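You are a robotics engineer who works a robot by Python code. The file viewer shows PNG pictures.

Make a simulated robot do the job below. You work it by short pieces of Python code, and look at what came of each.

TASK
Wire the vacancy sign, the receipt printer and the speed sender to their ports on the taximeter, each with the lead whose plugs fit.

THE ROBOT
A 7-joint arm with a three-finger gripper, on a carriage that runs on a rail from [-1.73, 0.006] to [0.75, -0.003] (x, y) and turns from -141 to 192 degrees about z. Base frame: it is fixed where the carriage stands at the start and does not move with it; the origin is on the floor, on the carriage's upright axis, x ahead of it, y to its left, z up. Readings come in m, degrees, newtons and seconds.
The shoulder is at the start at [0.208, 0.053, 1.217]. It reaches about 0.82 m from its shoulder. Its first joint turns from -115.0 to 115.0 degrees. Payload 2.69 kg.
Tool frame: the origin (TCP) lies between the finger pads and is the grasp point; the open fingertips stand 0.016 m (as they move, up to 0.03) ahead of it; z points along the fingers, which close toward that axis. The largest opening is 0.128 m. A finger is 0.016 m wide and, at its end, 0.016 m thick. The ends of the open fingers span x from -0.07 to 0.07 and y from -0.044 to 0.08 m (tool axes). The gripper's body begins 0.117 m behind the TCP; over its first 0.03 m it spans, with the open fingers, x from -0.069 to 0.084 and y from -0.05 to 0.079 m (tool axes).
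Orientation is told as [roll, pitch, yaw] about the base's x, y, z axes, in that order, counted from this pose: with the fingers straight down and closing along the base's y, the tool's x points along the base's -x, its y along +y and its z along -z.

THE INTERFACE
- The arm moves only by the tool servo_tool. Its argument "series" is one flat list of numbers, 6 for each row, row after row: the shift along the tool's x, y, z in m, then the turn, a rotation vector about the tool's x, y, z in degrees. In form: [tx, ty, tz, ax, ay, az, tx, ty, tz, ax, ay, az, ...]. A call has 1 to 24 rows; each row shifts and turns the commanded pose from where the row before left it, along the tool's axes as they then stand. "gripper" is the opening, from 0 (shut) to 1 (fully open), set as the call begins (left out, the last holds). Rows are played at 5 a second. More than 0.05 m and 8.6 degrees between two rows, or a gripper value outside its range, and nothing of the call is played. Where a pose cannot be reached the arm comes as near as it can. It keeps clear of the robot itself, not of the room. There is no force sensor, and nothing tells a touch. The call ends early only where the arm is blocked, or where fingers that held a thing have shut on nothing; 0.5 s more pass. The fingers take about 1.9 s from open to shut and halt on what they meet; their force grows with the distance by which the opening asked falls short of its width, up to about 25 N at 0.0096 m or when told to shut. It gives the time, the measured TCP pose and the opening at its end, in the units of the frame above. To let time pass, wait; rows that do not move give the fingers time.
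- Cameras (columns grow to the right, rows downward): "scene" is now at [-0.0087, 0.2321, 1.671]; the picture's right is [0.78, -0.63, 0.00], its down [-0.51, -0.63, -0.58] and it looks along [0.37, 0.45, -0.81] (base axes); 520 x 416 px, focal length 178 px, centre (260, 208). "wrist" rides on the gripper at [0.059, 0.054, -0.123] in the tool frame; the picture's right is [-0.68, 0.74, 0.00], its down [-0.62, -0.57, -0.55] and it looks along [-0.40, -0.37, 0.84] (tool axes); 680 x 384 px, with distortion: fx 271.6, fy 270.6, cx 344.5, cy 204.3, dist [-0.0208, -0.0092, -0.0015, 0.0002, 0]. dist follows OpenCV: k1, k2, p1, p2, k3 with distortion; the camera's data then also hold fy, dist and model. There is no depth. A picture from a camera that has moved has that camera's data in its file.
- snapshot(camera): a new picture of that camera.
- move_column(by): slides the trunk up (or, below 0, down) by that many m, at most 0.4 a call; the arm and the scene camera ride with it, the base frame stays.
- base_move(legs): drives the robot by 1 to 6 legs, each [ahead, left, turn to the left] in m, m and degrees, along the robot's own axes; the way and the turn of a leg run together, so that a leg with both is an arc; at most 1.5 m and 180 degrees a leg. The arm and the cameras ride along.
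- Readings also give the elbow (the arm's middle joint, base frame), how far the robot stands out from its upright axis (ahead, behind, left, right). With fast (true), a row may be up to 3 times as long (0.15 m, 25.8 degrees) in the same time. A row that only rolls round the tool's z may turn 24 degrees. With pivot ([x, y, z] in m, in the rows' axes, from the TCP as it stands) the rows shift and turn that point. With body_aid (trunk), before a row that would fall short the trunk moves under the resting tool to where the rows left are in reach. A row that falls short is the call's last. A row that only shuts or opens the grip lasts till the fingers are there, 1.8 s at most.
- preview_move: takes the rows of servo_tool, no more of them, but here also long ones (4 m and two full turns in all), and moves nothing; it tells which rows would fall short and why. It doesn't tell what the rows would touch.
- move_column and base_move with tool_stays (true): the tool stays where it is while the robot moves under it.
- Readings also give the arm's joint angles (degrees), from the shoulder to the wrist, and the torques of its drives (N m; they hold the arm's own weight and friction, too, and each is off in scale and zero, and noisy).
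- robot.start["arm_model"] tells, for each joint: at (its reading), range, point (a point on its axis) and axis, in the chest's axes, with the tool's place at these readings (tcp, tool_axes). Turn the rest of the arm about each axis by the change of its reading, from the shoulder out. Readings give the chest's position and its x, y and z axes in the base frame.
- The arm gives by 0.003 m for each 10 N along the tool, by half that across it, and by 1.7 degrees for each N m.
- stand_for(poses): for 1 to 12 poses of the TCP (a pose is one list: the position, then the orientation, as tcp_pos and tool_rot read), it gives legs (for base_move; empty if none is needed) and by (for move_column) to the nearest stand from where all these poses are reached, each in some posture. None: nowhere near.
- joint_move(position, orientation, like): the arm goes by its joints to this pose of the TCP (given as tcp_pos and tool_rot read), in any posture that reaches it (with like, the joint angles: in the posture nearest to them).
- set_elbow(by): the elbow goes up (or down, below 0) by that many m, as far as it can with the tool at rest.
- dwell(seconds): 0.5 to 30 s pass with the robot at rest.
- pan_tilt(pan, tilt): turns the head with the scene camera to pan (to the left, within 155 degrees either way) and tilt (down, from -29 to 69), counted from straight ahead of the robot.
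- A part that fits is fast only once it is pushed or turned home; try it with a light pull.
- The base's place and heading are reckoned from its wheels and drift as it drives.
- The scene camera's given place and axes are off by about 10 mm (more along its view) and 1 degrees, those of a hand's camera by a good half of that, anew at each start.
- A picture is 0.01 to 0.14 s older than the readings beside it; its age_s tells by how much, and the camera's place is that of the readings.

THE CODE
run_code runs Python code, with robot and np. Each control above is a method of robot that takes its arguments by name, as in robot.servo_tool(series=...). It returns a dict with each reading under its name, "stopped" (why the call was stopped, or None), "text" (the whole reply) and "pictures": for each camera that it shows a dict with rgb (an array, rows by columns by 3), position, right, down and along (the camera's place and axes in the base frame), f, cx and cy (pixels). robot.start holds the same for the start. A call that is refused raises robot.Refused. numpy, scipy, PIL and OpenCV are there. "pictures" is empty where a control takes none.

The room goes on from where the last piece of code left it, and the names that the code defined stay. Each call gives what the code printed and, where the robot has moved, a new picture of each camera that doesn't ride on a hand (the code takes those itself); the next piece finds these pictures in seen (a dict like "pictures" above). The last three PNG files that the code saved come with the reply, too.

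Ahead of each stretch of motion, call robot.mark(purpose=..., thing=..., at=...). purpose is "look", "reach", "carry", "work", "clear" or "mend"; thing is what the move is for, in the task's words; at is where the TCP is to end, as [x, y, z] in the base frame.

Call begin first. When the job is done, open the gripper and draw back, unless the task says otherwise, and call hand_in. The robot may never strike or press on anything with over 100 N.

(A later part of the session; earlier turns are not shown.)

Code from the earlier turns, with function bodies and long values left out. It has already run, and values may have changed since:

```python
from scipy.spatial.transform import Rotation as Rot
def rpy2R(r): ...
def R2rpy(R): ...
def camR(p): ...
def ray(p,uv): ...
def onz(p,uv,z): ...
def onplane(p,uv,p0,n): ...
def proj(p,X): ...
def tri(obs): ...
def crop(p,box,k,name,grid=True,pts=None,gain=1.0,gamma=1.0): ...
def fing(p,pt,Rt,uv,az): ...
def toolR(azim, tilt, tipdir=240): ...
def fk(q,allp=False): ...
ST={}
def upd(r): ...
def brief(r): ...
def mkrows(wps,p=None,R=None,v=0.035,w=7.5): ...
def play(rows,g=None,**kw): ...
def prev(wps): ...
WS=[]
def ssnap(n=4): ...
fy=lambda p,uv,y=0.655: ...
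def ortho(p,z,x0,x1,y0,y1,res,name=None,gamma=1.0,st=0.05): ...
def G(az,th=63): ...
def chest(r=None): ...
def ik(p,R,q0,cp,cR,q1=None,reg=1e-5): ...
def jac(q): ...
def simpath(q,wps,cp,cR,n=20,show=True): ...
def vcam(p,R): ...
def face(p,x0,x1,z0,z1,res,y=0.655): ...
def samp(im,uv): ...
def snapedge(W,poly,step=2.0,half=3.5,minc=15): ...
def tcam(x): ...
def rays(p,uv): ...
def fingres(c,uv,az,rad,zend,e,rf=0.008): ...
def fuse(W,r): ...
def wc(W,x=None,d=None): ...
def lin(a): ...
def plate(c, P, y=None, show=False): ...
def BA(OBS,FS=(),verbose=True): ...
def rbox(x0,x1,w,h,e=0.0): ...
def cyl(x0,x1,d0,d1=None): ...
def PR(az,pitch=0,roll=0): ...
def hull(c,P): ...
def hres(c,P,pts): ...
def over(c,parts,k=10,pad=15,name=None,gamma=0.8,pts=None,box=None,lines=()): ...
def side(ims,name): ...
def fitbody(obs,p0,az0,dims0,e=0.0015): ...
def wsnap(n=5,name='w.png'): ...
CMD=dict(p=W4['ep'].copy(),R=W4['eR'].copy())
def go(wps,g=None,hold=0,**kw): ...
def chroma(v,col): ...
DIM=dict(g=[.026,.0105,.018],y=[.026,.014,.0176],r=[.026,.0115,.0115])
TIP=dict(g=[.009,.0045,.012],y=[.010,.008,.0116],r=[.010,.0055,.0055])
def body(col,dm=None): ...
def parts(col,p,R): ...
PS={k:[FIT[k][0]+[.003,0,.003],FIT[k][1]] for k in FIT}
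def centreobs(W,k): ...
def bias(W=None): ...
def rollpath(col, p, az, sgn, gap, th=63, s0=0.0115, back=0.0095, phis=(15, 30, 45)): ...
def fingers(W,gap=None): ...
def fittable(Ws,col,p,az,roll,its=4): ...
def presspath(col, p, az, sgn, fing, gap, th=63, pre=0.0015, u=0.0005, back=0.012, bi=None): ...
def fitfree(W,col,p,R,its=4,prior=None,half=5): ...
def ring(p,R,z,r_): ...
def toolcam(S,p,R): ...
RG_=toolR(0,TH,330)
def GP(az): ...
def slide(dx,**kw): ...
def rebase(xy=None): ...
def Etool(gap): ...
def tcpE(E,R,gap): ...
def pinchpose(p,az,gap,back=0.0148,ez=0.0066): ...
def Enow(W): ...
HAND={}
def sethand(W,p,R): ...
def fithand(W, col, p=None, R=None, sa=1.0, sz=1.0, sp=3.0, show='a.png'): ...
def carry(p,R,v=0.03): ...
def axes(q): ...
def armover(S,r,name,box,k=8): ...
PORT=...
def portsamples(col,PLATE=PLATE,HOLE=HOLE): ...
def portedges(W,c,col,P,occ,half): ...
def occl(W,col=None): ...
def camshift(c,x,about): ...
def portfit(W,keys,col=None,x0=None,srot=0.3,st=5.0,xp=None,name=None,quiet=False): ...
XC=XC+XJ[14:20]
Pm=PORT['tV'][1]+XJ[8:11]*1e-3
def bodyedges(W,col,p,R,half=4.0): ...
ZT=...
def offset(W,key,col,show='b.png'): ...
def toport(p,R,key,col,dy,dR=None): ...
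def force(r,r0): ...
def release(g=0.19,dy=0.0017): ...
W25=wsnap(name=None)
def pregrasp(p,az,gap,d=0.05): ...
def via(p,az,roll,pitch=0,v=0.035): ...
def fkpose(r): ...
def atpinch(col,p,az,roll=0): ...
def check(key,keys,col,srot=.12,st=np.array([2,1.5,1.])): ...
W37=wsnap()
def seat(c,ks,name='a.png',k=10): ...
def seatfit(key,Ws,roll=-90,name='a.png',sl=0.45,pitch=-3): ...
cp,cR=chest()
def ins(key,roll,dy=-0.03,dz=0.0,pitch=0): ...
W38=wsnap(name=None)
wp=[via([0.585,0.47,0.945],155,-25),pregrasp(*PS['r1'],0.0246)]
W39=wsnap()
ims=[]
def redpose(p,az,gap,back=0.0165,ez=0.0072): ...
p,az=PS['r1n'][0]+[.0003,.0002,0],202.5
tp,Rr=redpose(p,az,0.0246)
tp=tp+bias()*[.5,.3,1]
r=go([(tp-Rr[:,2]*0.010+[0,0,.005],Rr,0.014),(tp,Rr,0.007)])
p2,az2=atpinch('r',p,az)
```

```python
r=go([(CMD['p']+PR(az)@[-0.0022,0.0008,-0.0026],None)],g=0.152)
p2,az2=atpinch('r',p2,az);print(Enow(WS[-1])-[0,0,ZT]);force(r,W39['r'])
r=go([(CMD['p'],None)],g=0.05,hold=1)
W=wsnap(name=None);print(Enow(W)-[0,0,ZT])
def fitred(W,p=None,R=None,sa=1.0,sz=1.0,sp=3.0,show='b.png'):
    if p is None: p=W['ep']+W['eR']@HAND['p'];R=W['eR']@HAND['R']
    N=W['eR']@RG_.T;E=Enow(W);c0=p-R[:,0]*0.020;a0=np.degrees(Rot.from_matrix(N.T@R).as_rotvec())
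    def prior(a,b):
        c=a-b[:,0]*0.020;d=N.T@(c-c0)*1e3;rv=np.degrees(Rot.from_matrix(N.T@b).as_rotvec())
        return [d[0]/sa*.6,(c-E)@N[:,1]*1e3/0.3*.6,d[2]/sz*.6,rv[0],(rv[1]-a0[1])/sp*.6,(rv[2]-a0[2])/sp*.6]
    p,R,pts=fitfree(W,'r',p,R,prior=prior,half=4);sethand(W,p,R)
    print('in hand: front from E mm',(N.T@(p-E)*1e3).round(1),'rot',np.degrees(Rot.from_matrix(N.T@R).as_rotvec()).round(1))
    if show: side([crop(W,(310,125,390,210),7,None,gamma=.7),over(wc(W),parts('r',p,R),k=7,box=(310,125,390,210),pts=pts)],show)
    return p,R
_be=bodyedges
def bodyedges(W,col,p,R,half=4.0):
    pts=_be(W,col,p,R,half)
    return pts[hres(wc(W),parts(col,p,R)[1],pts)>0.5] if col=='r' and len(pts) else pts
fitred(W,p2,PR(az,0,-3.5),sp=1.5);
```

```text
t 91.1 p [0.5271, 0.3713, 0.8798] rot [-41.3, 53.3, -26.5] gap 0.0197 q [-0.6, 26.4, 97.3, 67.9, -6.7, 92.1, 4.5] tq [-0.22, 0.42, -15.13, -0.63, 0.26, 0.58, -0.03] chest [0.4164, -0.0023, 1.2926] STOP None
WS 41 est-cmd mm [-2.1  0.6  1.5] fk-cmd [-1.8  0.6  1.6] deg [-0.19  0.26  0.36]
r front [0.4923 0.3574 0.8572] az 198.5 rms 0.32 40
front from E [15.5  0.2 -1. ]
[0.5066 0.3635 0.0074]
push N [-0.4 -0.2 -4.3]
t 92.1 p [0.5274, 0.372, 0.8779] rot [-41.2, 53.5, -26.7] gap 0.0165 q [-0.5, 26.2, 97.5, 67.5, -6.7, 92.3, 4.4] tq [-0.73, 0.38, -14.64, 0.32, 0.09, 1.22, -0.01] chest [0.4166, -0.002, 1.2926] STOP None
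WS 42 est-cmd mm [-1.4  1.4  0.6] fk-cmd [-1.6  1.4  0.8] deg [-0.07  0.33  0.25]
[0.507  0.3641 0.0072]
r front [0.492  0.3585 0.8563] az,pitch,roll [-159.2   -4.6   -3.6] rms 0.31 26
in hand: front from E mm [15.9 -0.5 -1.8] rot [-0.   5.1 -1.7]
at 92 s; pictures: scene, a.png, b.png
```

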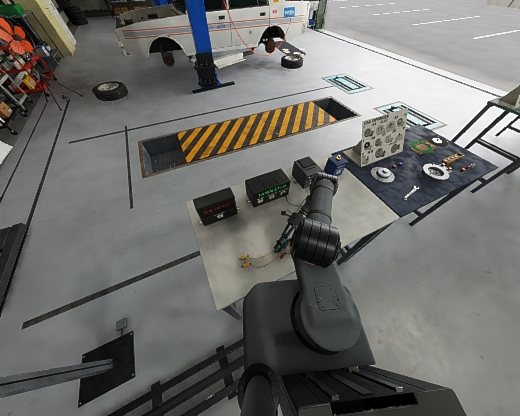

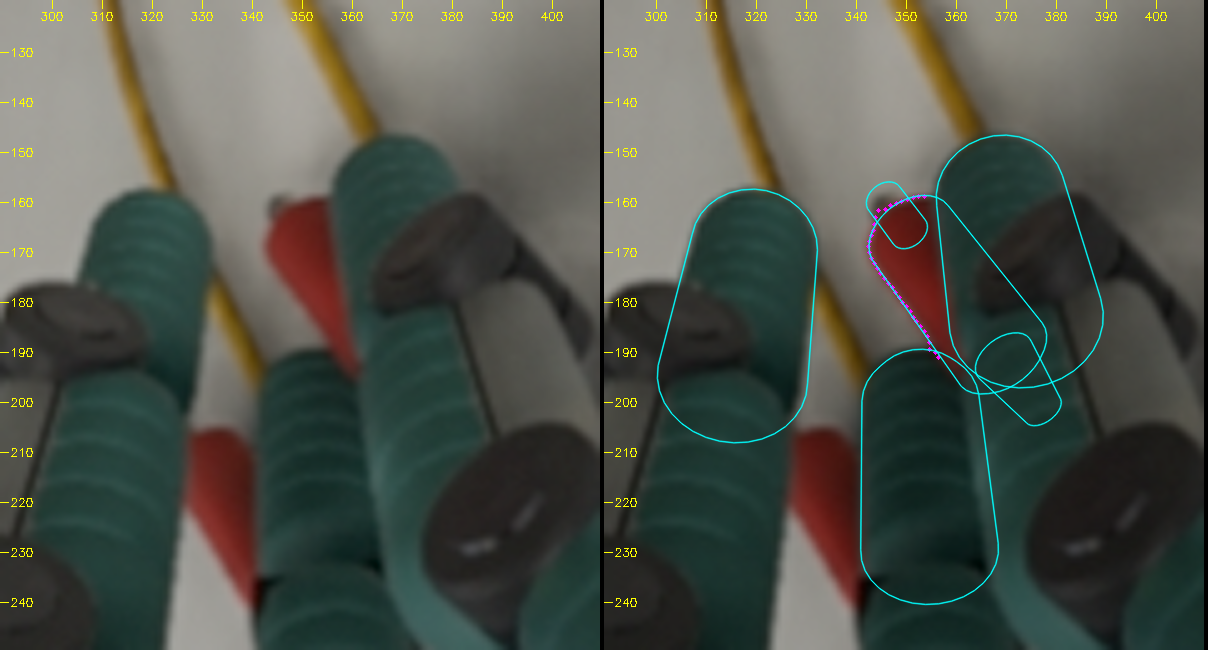

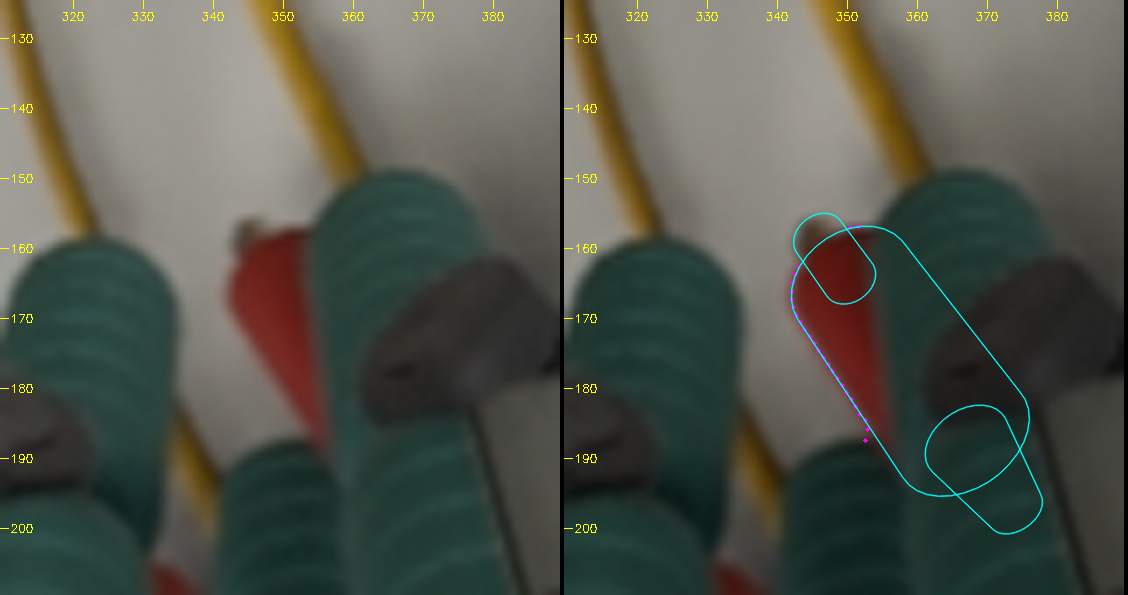

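```python
robot.mark(purpose='carry',thing='sign lead plug to the SIGN port of the taximeter',at=[0.548,0.61,0.914])
r=go([(CMD['p']+[0.004,0.003,0.028],None,.011)])
W=wsnap();fitred(W);
```

```text
t 93.2 p [0.5334, 0.3737, 0.9061] rot [-40.9, 53.3, -26.4] gap 0.0165 q [-1.3, 27.7, 91.6, 73.4, -7.1, 92.1, 4.4] tq [-0.06, -0.28, -14.74, 0.14, 0.18, 1.51, -0.04] chest [0.4167, -0.002, 1.2926] STOP None
WS 43 est-cmd mm [-0.   0.7  0.6] fk-cmd [-0.1  0.8  1.1] deg [0.02 0.15 0.19]
r front [0.4974 0.361  0.8841] az,pitch,roll [-159.3   -5.    -3.7] rms 0.42 26
in hand: front from E mm [15.9 -0.6 -1.9] rot [ 0.   5.2 -1.7]
at 93 s; pictures: scene, w.png, b.png
```

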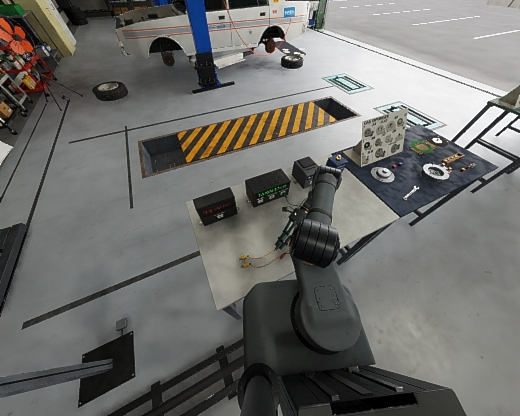

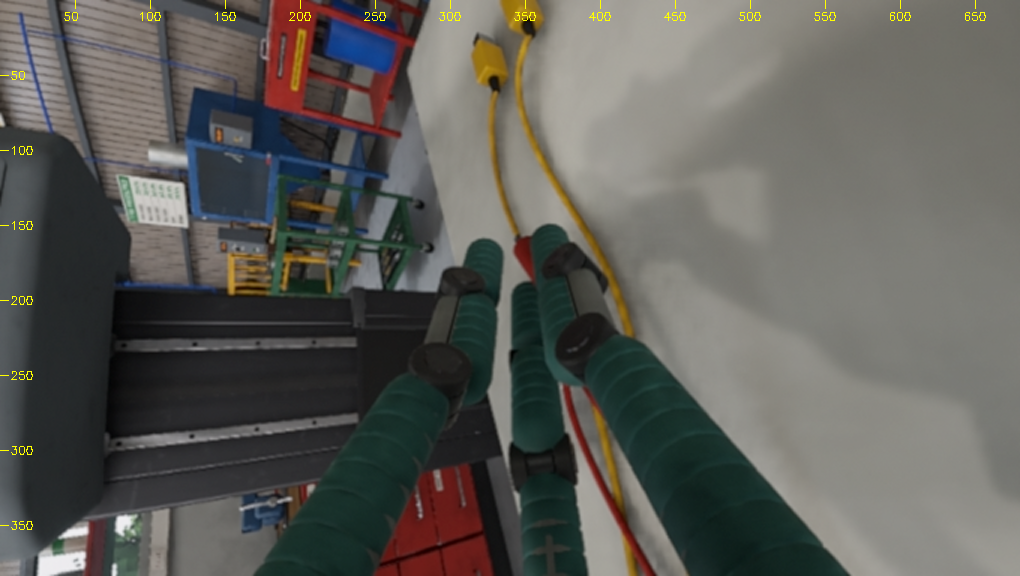

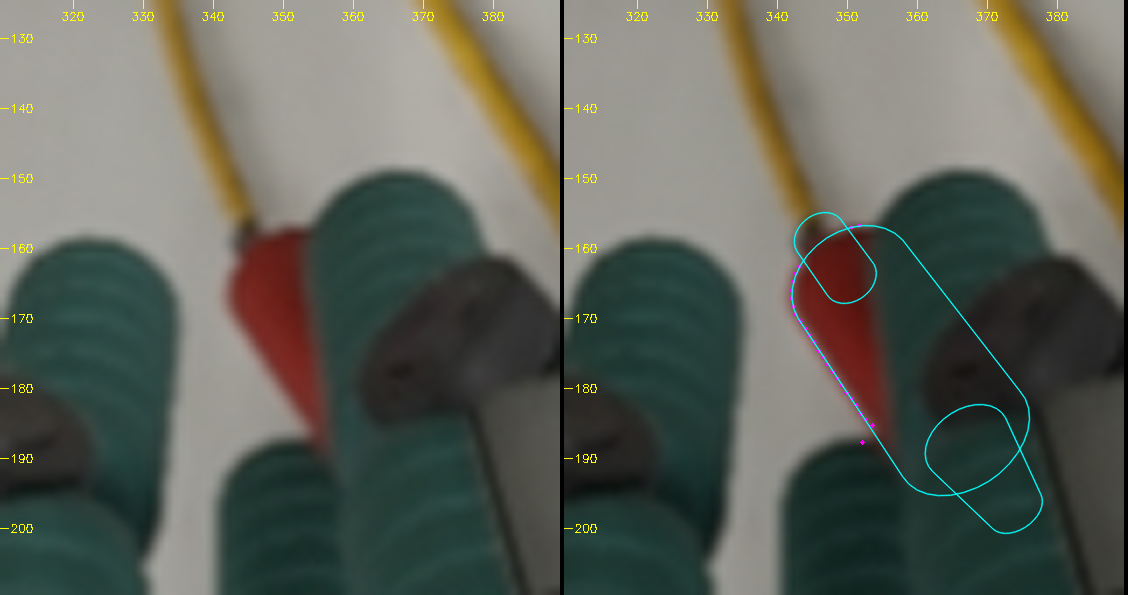

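```python
P=PORT['tS'][1]
wp=[carry([0.505,0.42,0.925],PR(178,-3,-8),.025),carry([0.535,0.52,0.935],PR(130,0,-25)),carry(P+[0,-0.035,0.006],PR(90,0,-45),.02)]
prev(wp);r=go(wp)
W=wsnap();fitred(W,sa=.4,sz=.5,sp=1.5,show='a.png');SK=['sign','tS','tV'];portfit(W,['tS','tV'],'r',srot=.12);p,R=offset(W,'tS','r')
```

```text
17 every row is in reach
t 97.8 p [0.541, 0.5817, 0.9136] rot [45.2, 66.4, -56.7] gap 0.0165 q [-61.5, 84.3, 98.4, 108.5, 111.2, 120.2, -70.9] tq [-1.16, 0.51, -13.66, 1.24, -0.31, 1.11, -0.04] chest [0.4172, -0.0015, 1.2933] STOP None
WS 44 est-cmd mm [-3.7  0.5 -1.7] fk-cmd [-3.5  0.6 -2.1] deg [-0.02  0.32  0.27]
r front [0.5538 0.6226 0.9009] az,pitch,roll [ 91.    1.9 -44.6] rms 0.68 28
in hand: front from E mm [16.3 -1.  -0.4] rot [ 0.   3.3 -2.5]
shift [ 1.53 -0.21  0.91 -0.01 -0.03  0.01] sd [0.1  0.29 0.2  0.12 0.08 0.1 ] rms 0.09 130
front-port mm [ -3.2 -34.5   6.5] tip-port [ -3.4 -26.    6.8] az,pitch,roll [ 91.    1.9 -44.6]
at 98 s; pictures: scene, w.png, a.png, b.png
```

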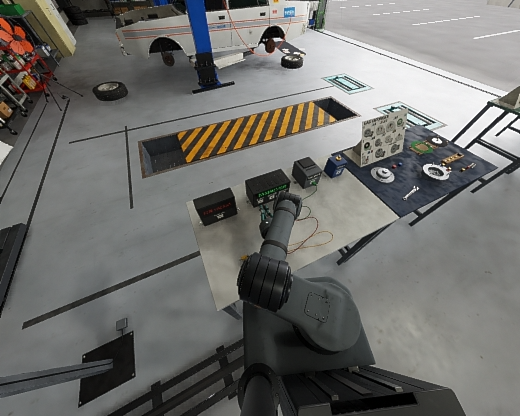

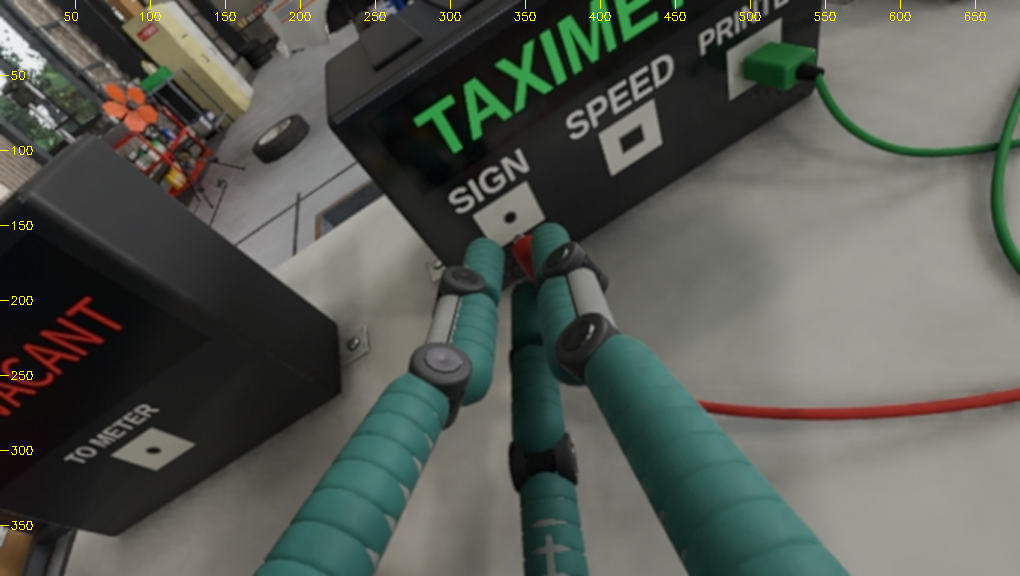

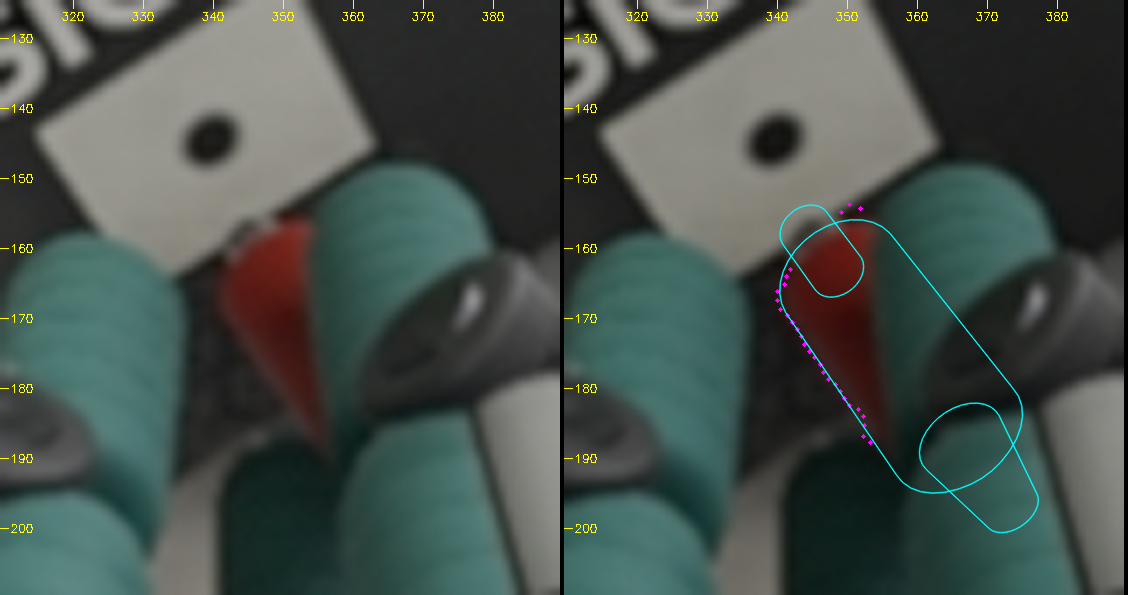

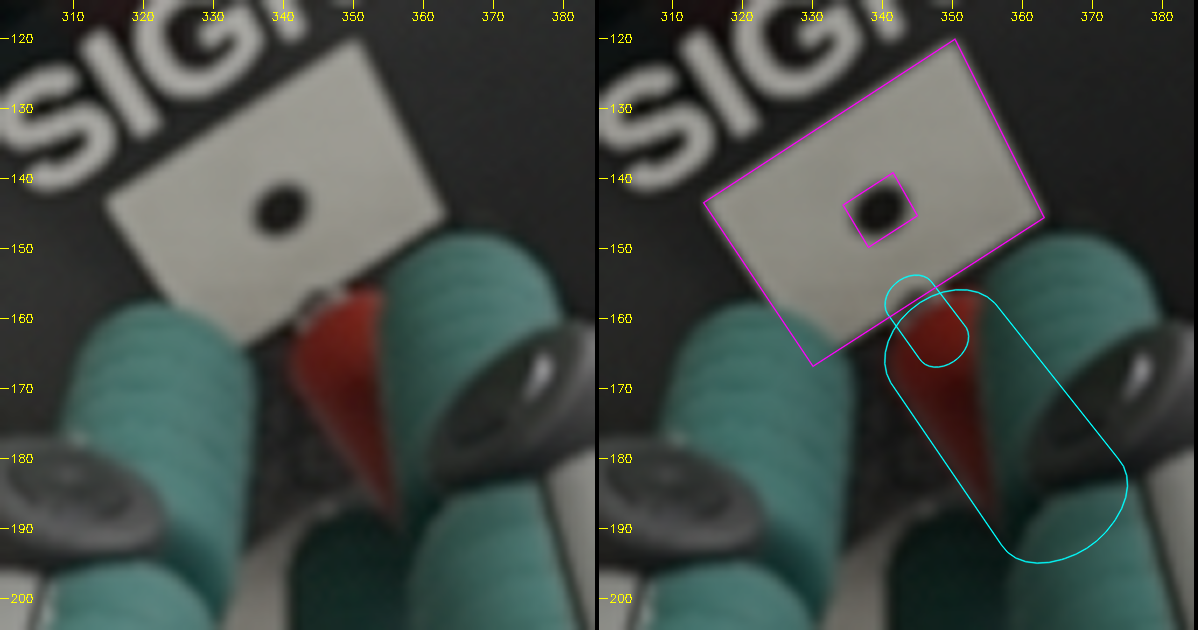

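```python
TIP['r']=[.0075,.005,.005]
W44=WS[-1];fitred(WS[42],p2,PR(az,0,-3.5),sp=1.5,show=None);HAND['p']=HAND['p']+tcam(XC)['down']*-0.0004;HR=dict(HAND)
c=camshift(wc(W44),W44['x'],W44['ab']);print('sign',onplane(c,(102,300),Pm,[0,1,0]))
seatfit('tP',[W25,W37,W38,W44],name='c.png')
p,R=offset(W44,'tS','r',None);tp,Rn=toport(p,R,'tS','r',-0.0035)
r=go([(tp+[0,-0.006,0.0005],Rn,.009),(tp,Rn,.004)])
x=W44['x'];W=wsnap(name=None);fitred(W,sa=.4,sz=.5,sp=1.5,show='a.png');SK=['tS','tV'];portfit(W,SK,'r',xp=x,srot=.12);p,R=offset(W,'tS','r');rfree=r
```

```text
r front [0.492  0.3586 0.8563] az,pitch,roll [-159.3   -4.6   -3.6] rms 0.31 26
in hand: front from E mm [15.9 -0.5 -1.8] rot [-0.   5.1 -1.7]
sign [0.3131 0.6568 0.8952]
plate shift [-0.1  0.1] 28
plate shift [0.3 0.1] 42
plate shift [0.  0.2] 29
plate shift [-0.1  0. ] 39
tP front-port [-0.1 -1.5  0.5  2.  -0.9 -0. ] sd [0.3 0.3 0.2 0.9 0.9 1.3]
front-port mm [ -2.3 -34.4   5.3] tip-port [ -2.4 -26.9   5.4] az,pitch,roll [ 90.4   0.1 -44.7]
t 100.0 p [0.5465, 0.6054, 0.9093] rot [45.2, 66.4, -56.7] gap 0.0165 q [-58.3, 77.6, 98.6, 105.1, 116.5, 116.9, -66.4] tq [-0.37, 0.05, -14.22, 0.8, -0.35, 1.05, -0.01] chest [0.4173, -0.0016, 1.2933] STOP None
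WS 45 est-cmd mm [-0.8  0.4 -1.1] fk-cmd [-0.7  0.6 -1.4] deg [-0.02  0.28  0.27]
r front [0.5597 0.6459 0.8948] az,pitch,roll [ 89.9  -0.2 -44.7] rms 0.47 27
in hand: front from E mm [16.1 -0.4 -1.7] rot [-0.   5.6 -1.8]
shift [ 1.09 -0.46  0.78 -0.02 -0.03  0.  ] sd [0.12 0.33 0.23 0.12 0.08 0.1 ] rms 0.11 105
front-port mm [  2.2 -11.4   0.3] tip-port [ 2.2 -3.9  0.2] az,pitch,roll [ 89.9  -0.2 -44.8]
at 100 s; pictures: scene, c.png, a.png, b.png
```

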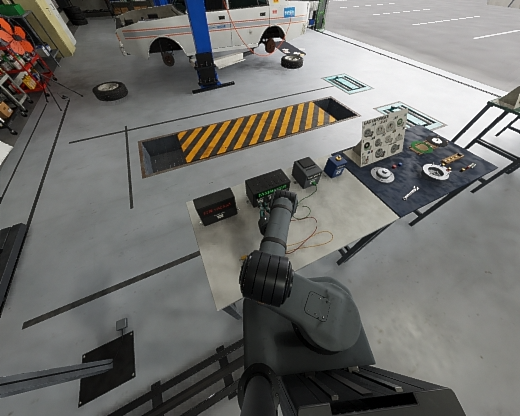

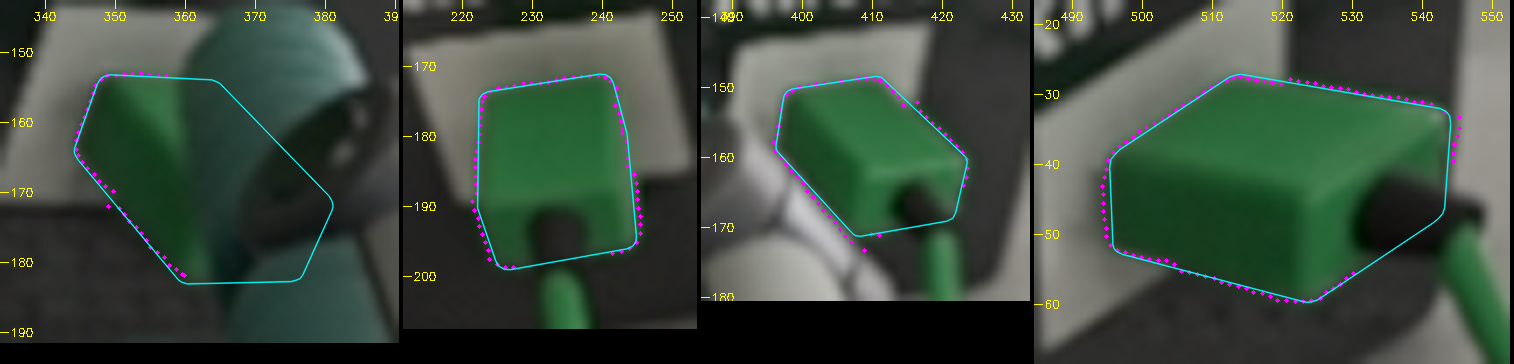

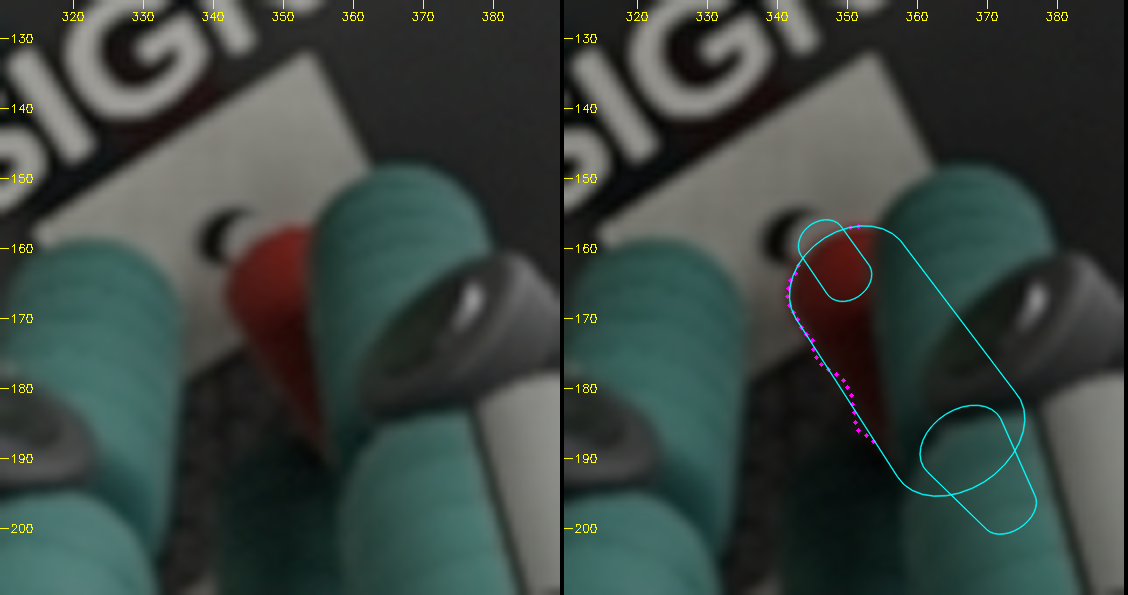

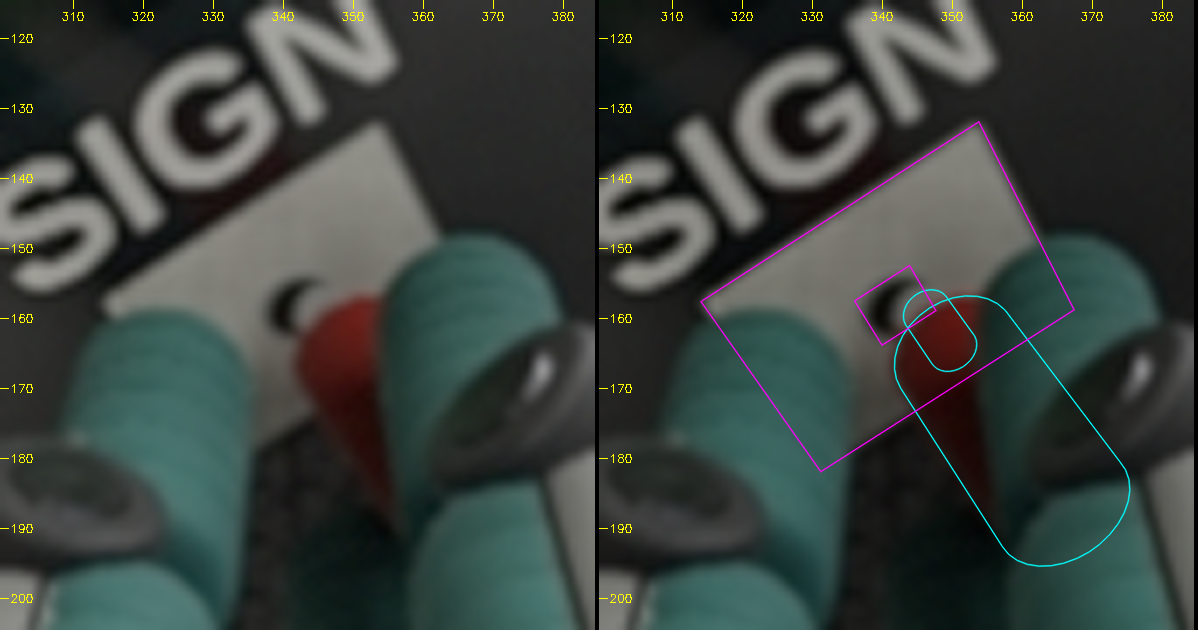

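```python
TIP['r']=[.008,.0055,.0055];PORT['sign']=('r',np.array([0.3132,Pm[1],Pm[2]]));SK=['sign','tS','tV']
robot.mark(purpose='work',thing='push the sign lead plug into the SIGN port',at=[float(x) for x in CMD['p']+[-0.002,.011,0]])
r=go([(CMD['p']+[-0.0027,0.002,-0.0001],None,.004)],hold=1)
p,R=check('tS',SK,'r');force(r,rfree);
```

```text
t 100.9 p [0.5432, 0.6062, 0.909] rot [45.2, 66.4, -56.6] gap 0.0165 q [-58.7, 77.2, 98.8, 104.9, 117.1, 117.2, -66.3] tq [-0.1, -0.4, -14.0, 0.2, -0.23, 1.02, 0.09] chest [0.4173, -0.0018, 1.2933] STOP None
WS 46 est-cmd mm [-1.4 -0.9 -1.7] fk-cmd [-1.2 -0.3 -1.9] deg [-0.02  0.25  0.29]
shift [ 1.07 -0.5   1.05 -0.    0.05  0.01] sd [0.12 0.15 0.12 0.11 0.04 0.05] rms 0.17 177
front-port mm [ -1.1 -10.8  -0.2] tip-port [-1.1 -2.8 -0.3] az,pitch,roll [ 89.9  -0.2 -44.7]
push N [ 0.9  2.5 -1.6]
at 101 s; pictures: scene, b.png
```

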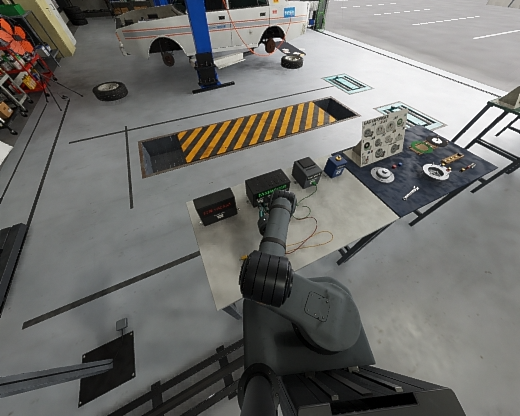

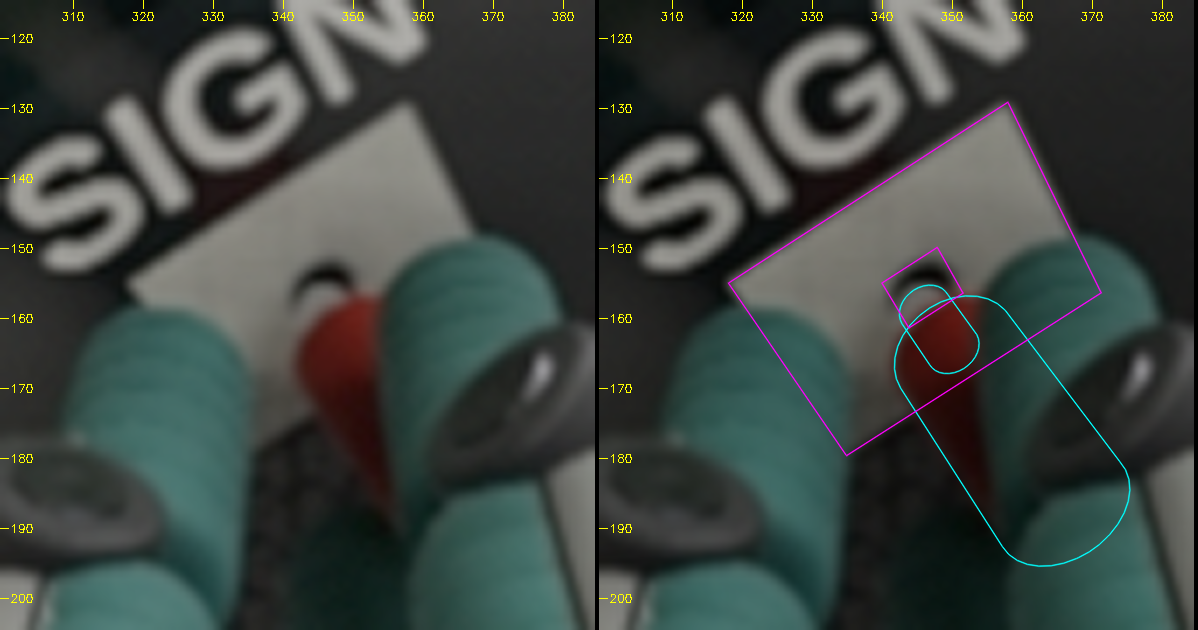

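```python
r=go([(CMD['p']+[0.0011,0.0015,0.0003],None,.004)],hold=1)
p,R=check('tS',SK,'r');force(r,rfree);
```

```text
t 101.4 p [0.5457, 0.6084, 0.9082] rot [45.2, 66.2, -56.7] gap 0.0165 q [-58.2, 76.8, 98.8, 104.6, 117.3, 116.8, -65.9] tq [-0.77, 0.1, -14.35, 0.86, -0.23, 1.12, 0.01] chest [0.4174, -0.0015, 1.2933] STOP None
WS 47 est-cmd mm [-0.3 -0.4 -2.3] fk-cmd [ 0.1 -0.3 -2.5] deg [-0.03  0.26  0.25]
shift [ 0.34 -0.63  0.82 -0.    0.01  0.08] sd [0.12 0.17 0.13 0.11 0.04 0.05] rms 0.18 170
front-port mm [ 0.4 -8.9 -0.7] tip-port [ 0.5 -0.9 -0.7] az,pitch,roll [ 89.9  -0.2 -44.7]
push N [ 0.1 -0.4  0.3]
at 101 s; pictures: scene, b.png
```

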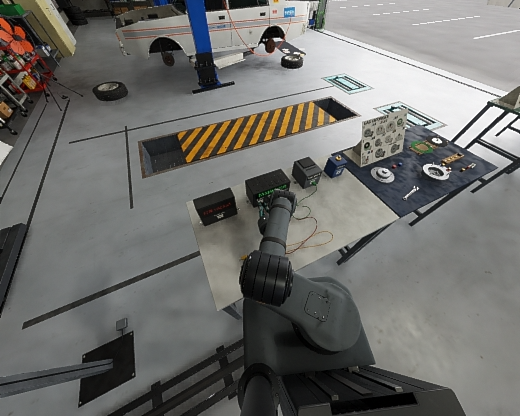

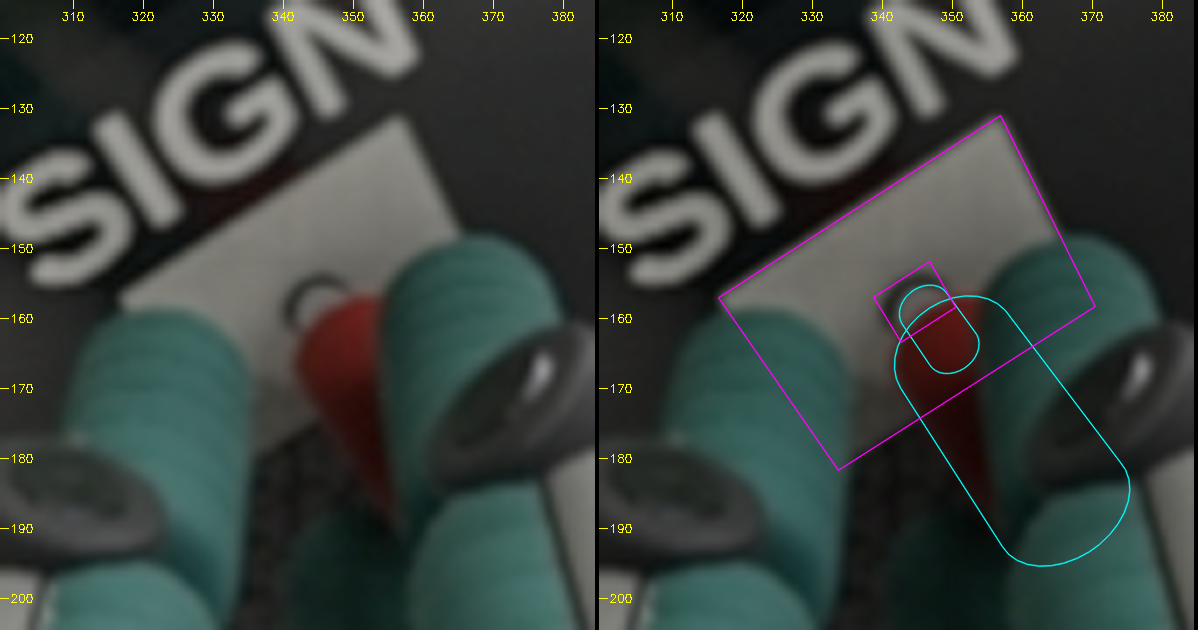

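```python
r=go([(CMD['p']+[-0.0002,0.001,0.0006],None,.004),(CMD['p']+[-0.0002,0.007,0.0006],None,.002)])
p,R=check('tS',SK,'r');force(r,rfree);
```

```text
t 102.4 p [0.5458, 0.6125, 0.9096] rot [44.7, 66.1, -57.4] gap 0.0165 q [-57.7, 75.0, 98.3, 104.6, 119.1, 115.9, -64.7] tq [-0.83, -1.02, -16.82, -1.12, -0.49, 1.38, 0.03] chest [0.4171, -0.0023, 1.2942] STOP None
WS 48 est-cmd mm [-0.4 -2.4 -1.7] fk-cmd [-1.  -1.8 -1.6] deg [-0.3   0.35  0.09]
shift [ 0.73 -0.77  0.81  0.02  0.06  0.03] sd [0.13 0.17 0.14 0.11 0.04 0.05] rms 0.18 166
front-port mm [ 0.6 -4.2  0.3] tip-port [0.6 3.8 0.2] az,pitch,roll [ 89.7  -0.5 -44.6]
push N [1.3 6.7 0.5]
at 102 s; pictures: scene, b.png
```

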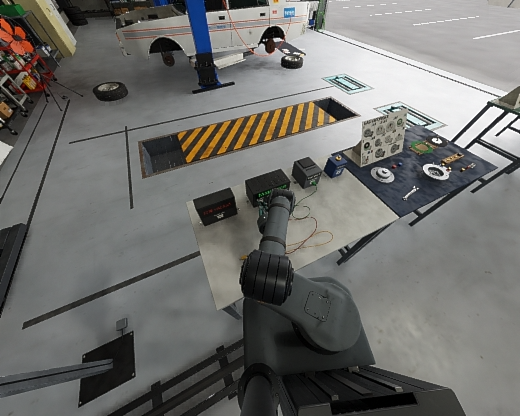

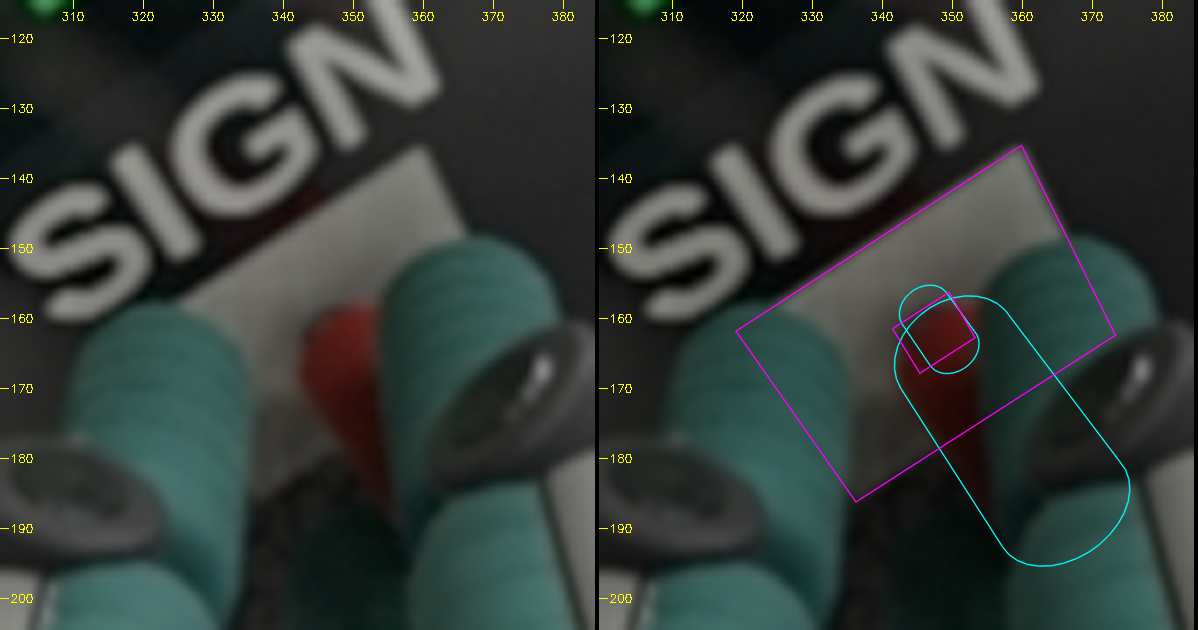

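```python
r=go([(CMD['p']+[-0.0003,0.0055,0],None,.002)])
p,R=check('tS',SK,'r');force(r,rfree);
H0=dict(HAND);fitred(WS[-1],sa=3,sz=.7,sp=2,show='a.png');offset(WS[-1],'tS','r',None);HAND.update(H0)
```

```text
t 103.1 p [0.5462, 0.6141, 0.9083] rot [44.4, 66.1, -57.8] gap 0.0165 q [-57.3, 74.2, 98.1, 104.5, 120.0, 115.3, -64.1] tq [-0.74, -1.64, -18.68, -2.43, -0.78, 1.42, -0.01] chest [0.4173, -0.0031, 1.2933] STOP None
WS 49 est-cmd mm [ 0.3 -5.9 -2.9] fk-cmd [ 0.5 -5.  -3.1] deg [-0.44  0.43 -0.03]
shift [ 0.97 -1.13  1.84 -0.01  0.01  0.01] sd [0.13 0.17 0.14 0.11 0.05 0.05] rms 0.19 166
front-port mm [ 1.2 -2.5  0. ] tip-port [ 1.3  5.5 -0.1] az,pitch,roll [ 89.6  -0.6 -44.6]
push N [ 1.9 12.1  0. ]
r front [0.5585 0.6544 0.8936] az,pitch,roll [ 90.5  -0.9 -44.6] rms 0.37 25
in hand: front from E mm [15.2 -0.3 -1.4] rot [ 0.   5.2 -1. ]
front-port mm [ 0.9 -3.6  0.1] tip-port [ 0.9  4.4 -0. ] az,pitch,roll [ 90.5  -0.9 -44.6]
at 103 s; pictures: scene, b.png, a.png
```

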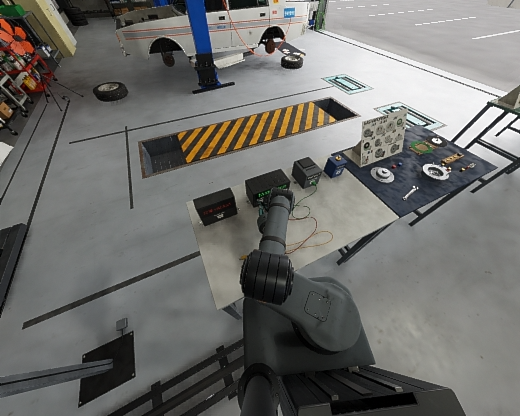

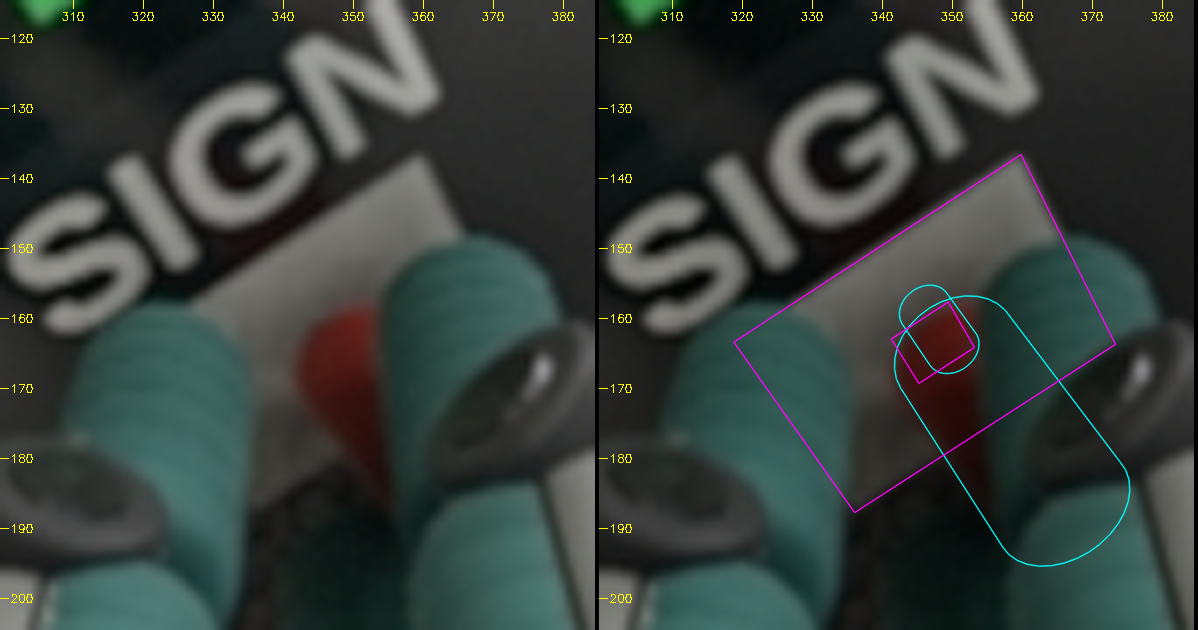

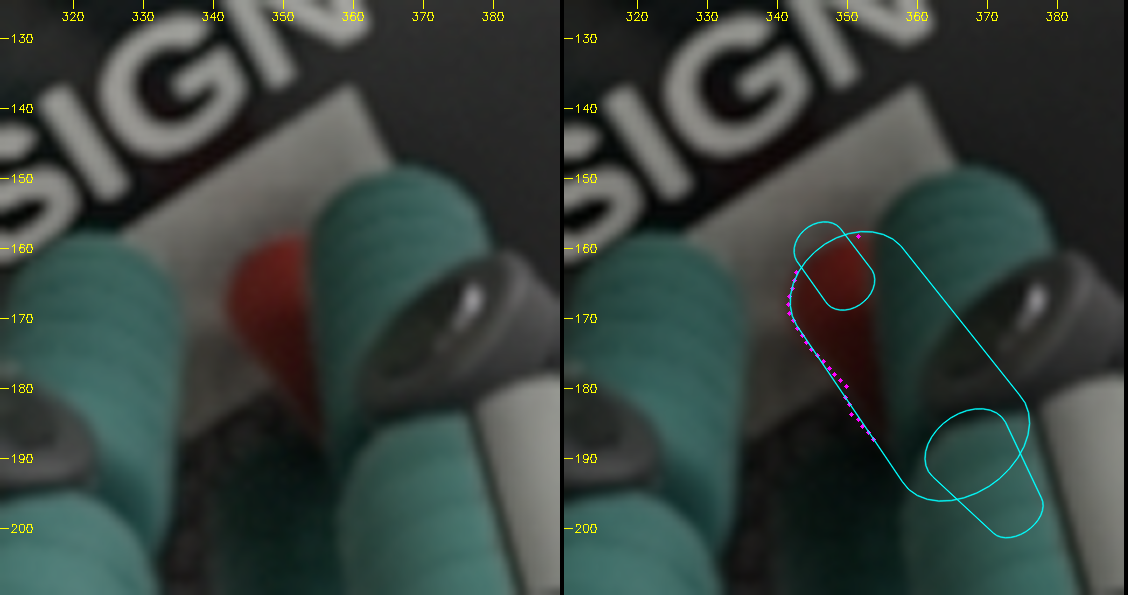

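```python
def check2(key,keys):
    p,R=check(key,keys,'r');force(ST['r'],rfree);H0=dict(HAND);fitred(WS[-1],sa=3,sz=.7,sp=2,show='a.png');offset(WS[-1],key,'r',None);HAND.update(H0)
r=go([(CMD['p']+[-0.0012,0.0045,0.0008],None,.002)])
check2('tS',SK)
```

```text
t 103.9 p [0.5463, 0.6185, 0.9095] rot [44.0, 66.1, -58.4] gap 0.0165 q [-57.1, 72.9, 97.7, 104.4, 121.7, 114.7, -63.1] tq [-2.01, -2.67, -19.78, -2.86, -1.22, 1.57, 0.02] chest [0.4173, -0.0034, 1.2933] STOP None
WS 50 est-cmd mm [ 1.9 -6.1 -2.5] fk-cmd [ 1.6 -5.1 -3.1] deg [-0.58  0.49 -0.33]
shift [-0.11 -1.26  1.41 -0.   -0.04  0.07] sd [0.13 0.17 0.14 0.11 0.05 0.06] rms 0.19 161
front-port mm [0.8 1.5 0.7] tip-port [0.9 9.5 0.6] az,pitch,roll [ 89.3  -0.8 -44.6]
push N [ 0.6 13.   2.4]
r front [0.5594 0.6581 0.8947] az,pitch,roll [ 89.8  -1.  -44.5] rms 0.36 24
in hand: front from E mm [14.6 -0.4 -1.6] rot [ 0.   5.4 -1.3]
front-port mm [0.7 0.1 0.7] tip-port [0.7 8.1 0.6] az,pitch,roll [ 89.8  -1.  -44.6]
at 104 s; pictures: scene, b.png, a.png
```

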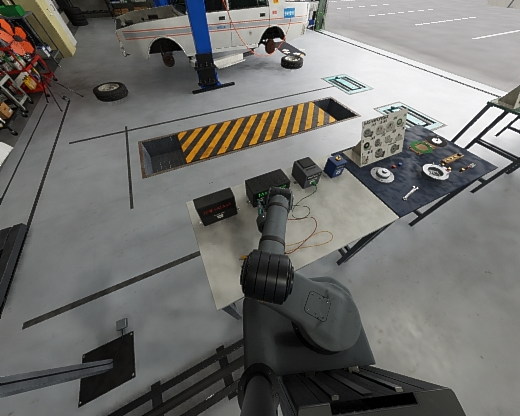

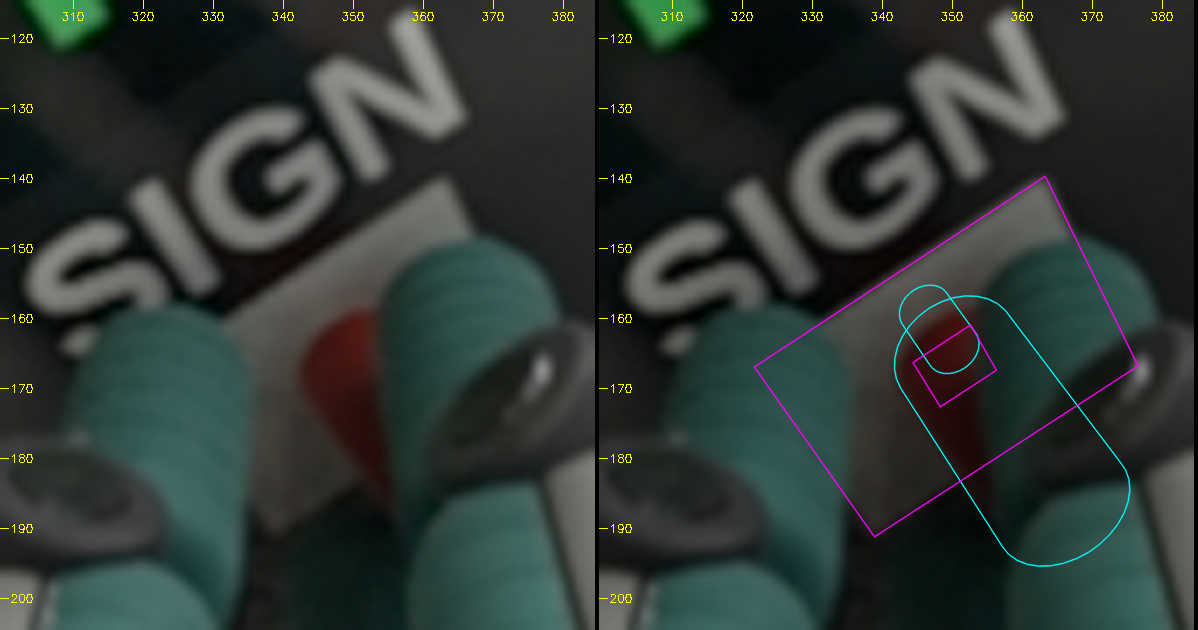

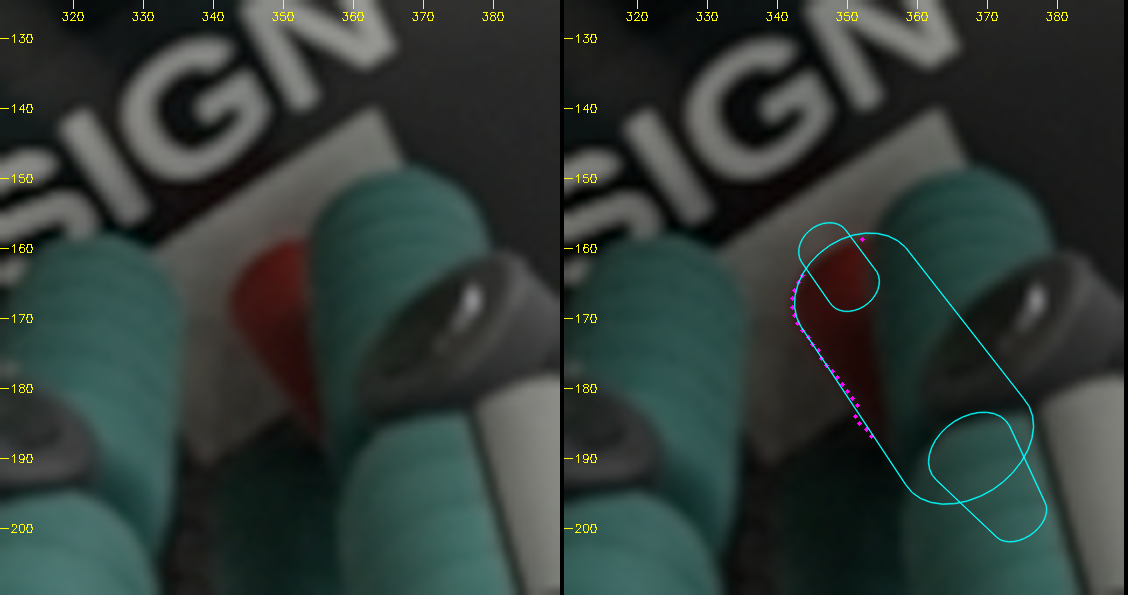

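```python
r=go([(CMD['p']+[0,0.003,0],None,.002)])
check2('tS',SK)
```

```text
t 104.6 p [0.5446, 0.619, 0.9098] rot [43.8, 66.0, -58.6] gap 0.0162 q [-57.1, 72.4, 97.6, 104.5, 122.3, 114.5, -62.7] tq [-1.57, -2.69, -21.07, -4.22, -1.31, 1.56, 0.0] chest [0.4157, -0.0036, 1.2943] STOP None
WS 51 est-cmd mm [-0.1 -8.  -2. ] fk-cmd [ 0.  -7.2 -2.2] deg [-0.7  0.6 -0.3]
shift [ 0.97 -1.32  1.37  0.   -0.05  0.01] sd [0.14 0.17 0.15 0.11 0.05 0.06] rms 0.2 158
front-port mm [-0.2  2.5  1. ] tip-port [-0.1 10.5  0.9] az,pitch,roll [ 89.3  -0.9 -44.5]
push N [ 1.9 18.3  0.7]
r front [0.5581 0.6585 0.8947] az,pitch,roll [ 89.4  -0.9 -44.4] rms 0.35 20
in hand: front from E mm [13.9 -0.7 -2.3] rot [-0.   5.6 -1.8]
front-port mm [0.5 0.3 0.7] tip-port [0.6 8.3 0.6] az,pitch,roll [ 89.4  -0.9 -44.5]
at 105 s; pictures: scene, b.png, a.png
```

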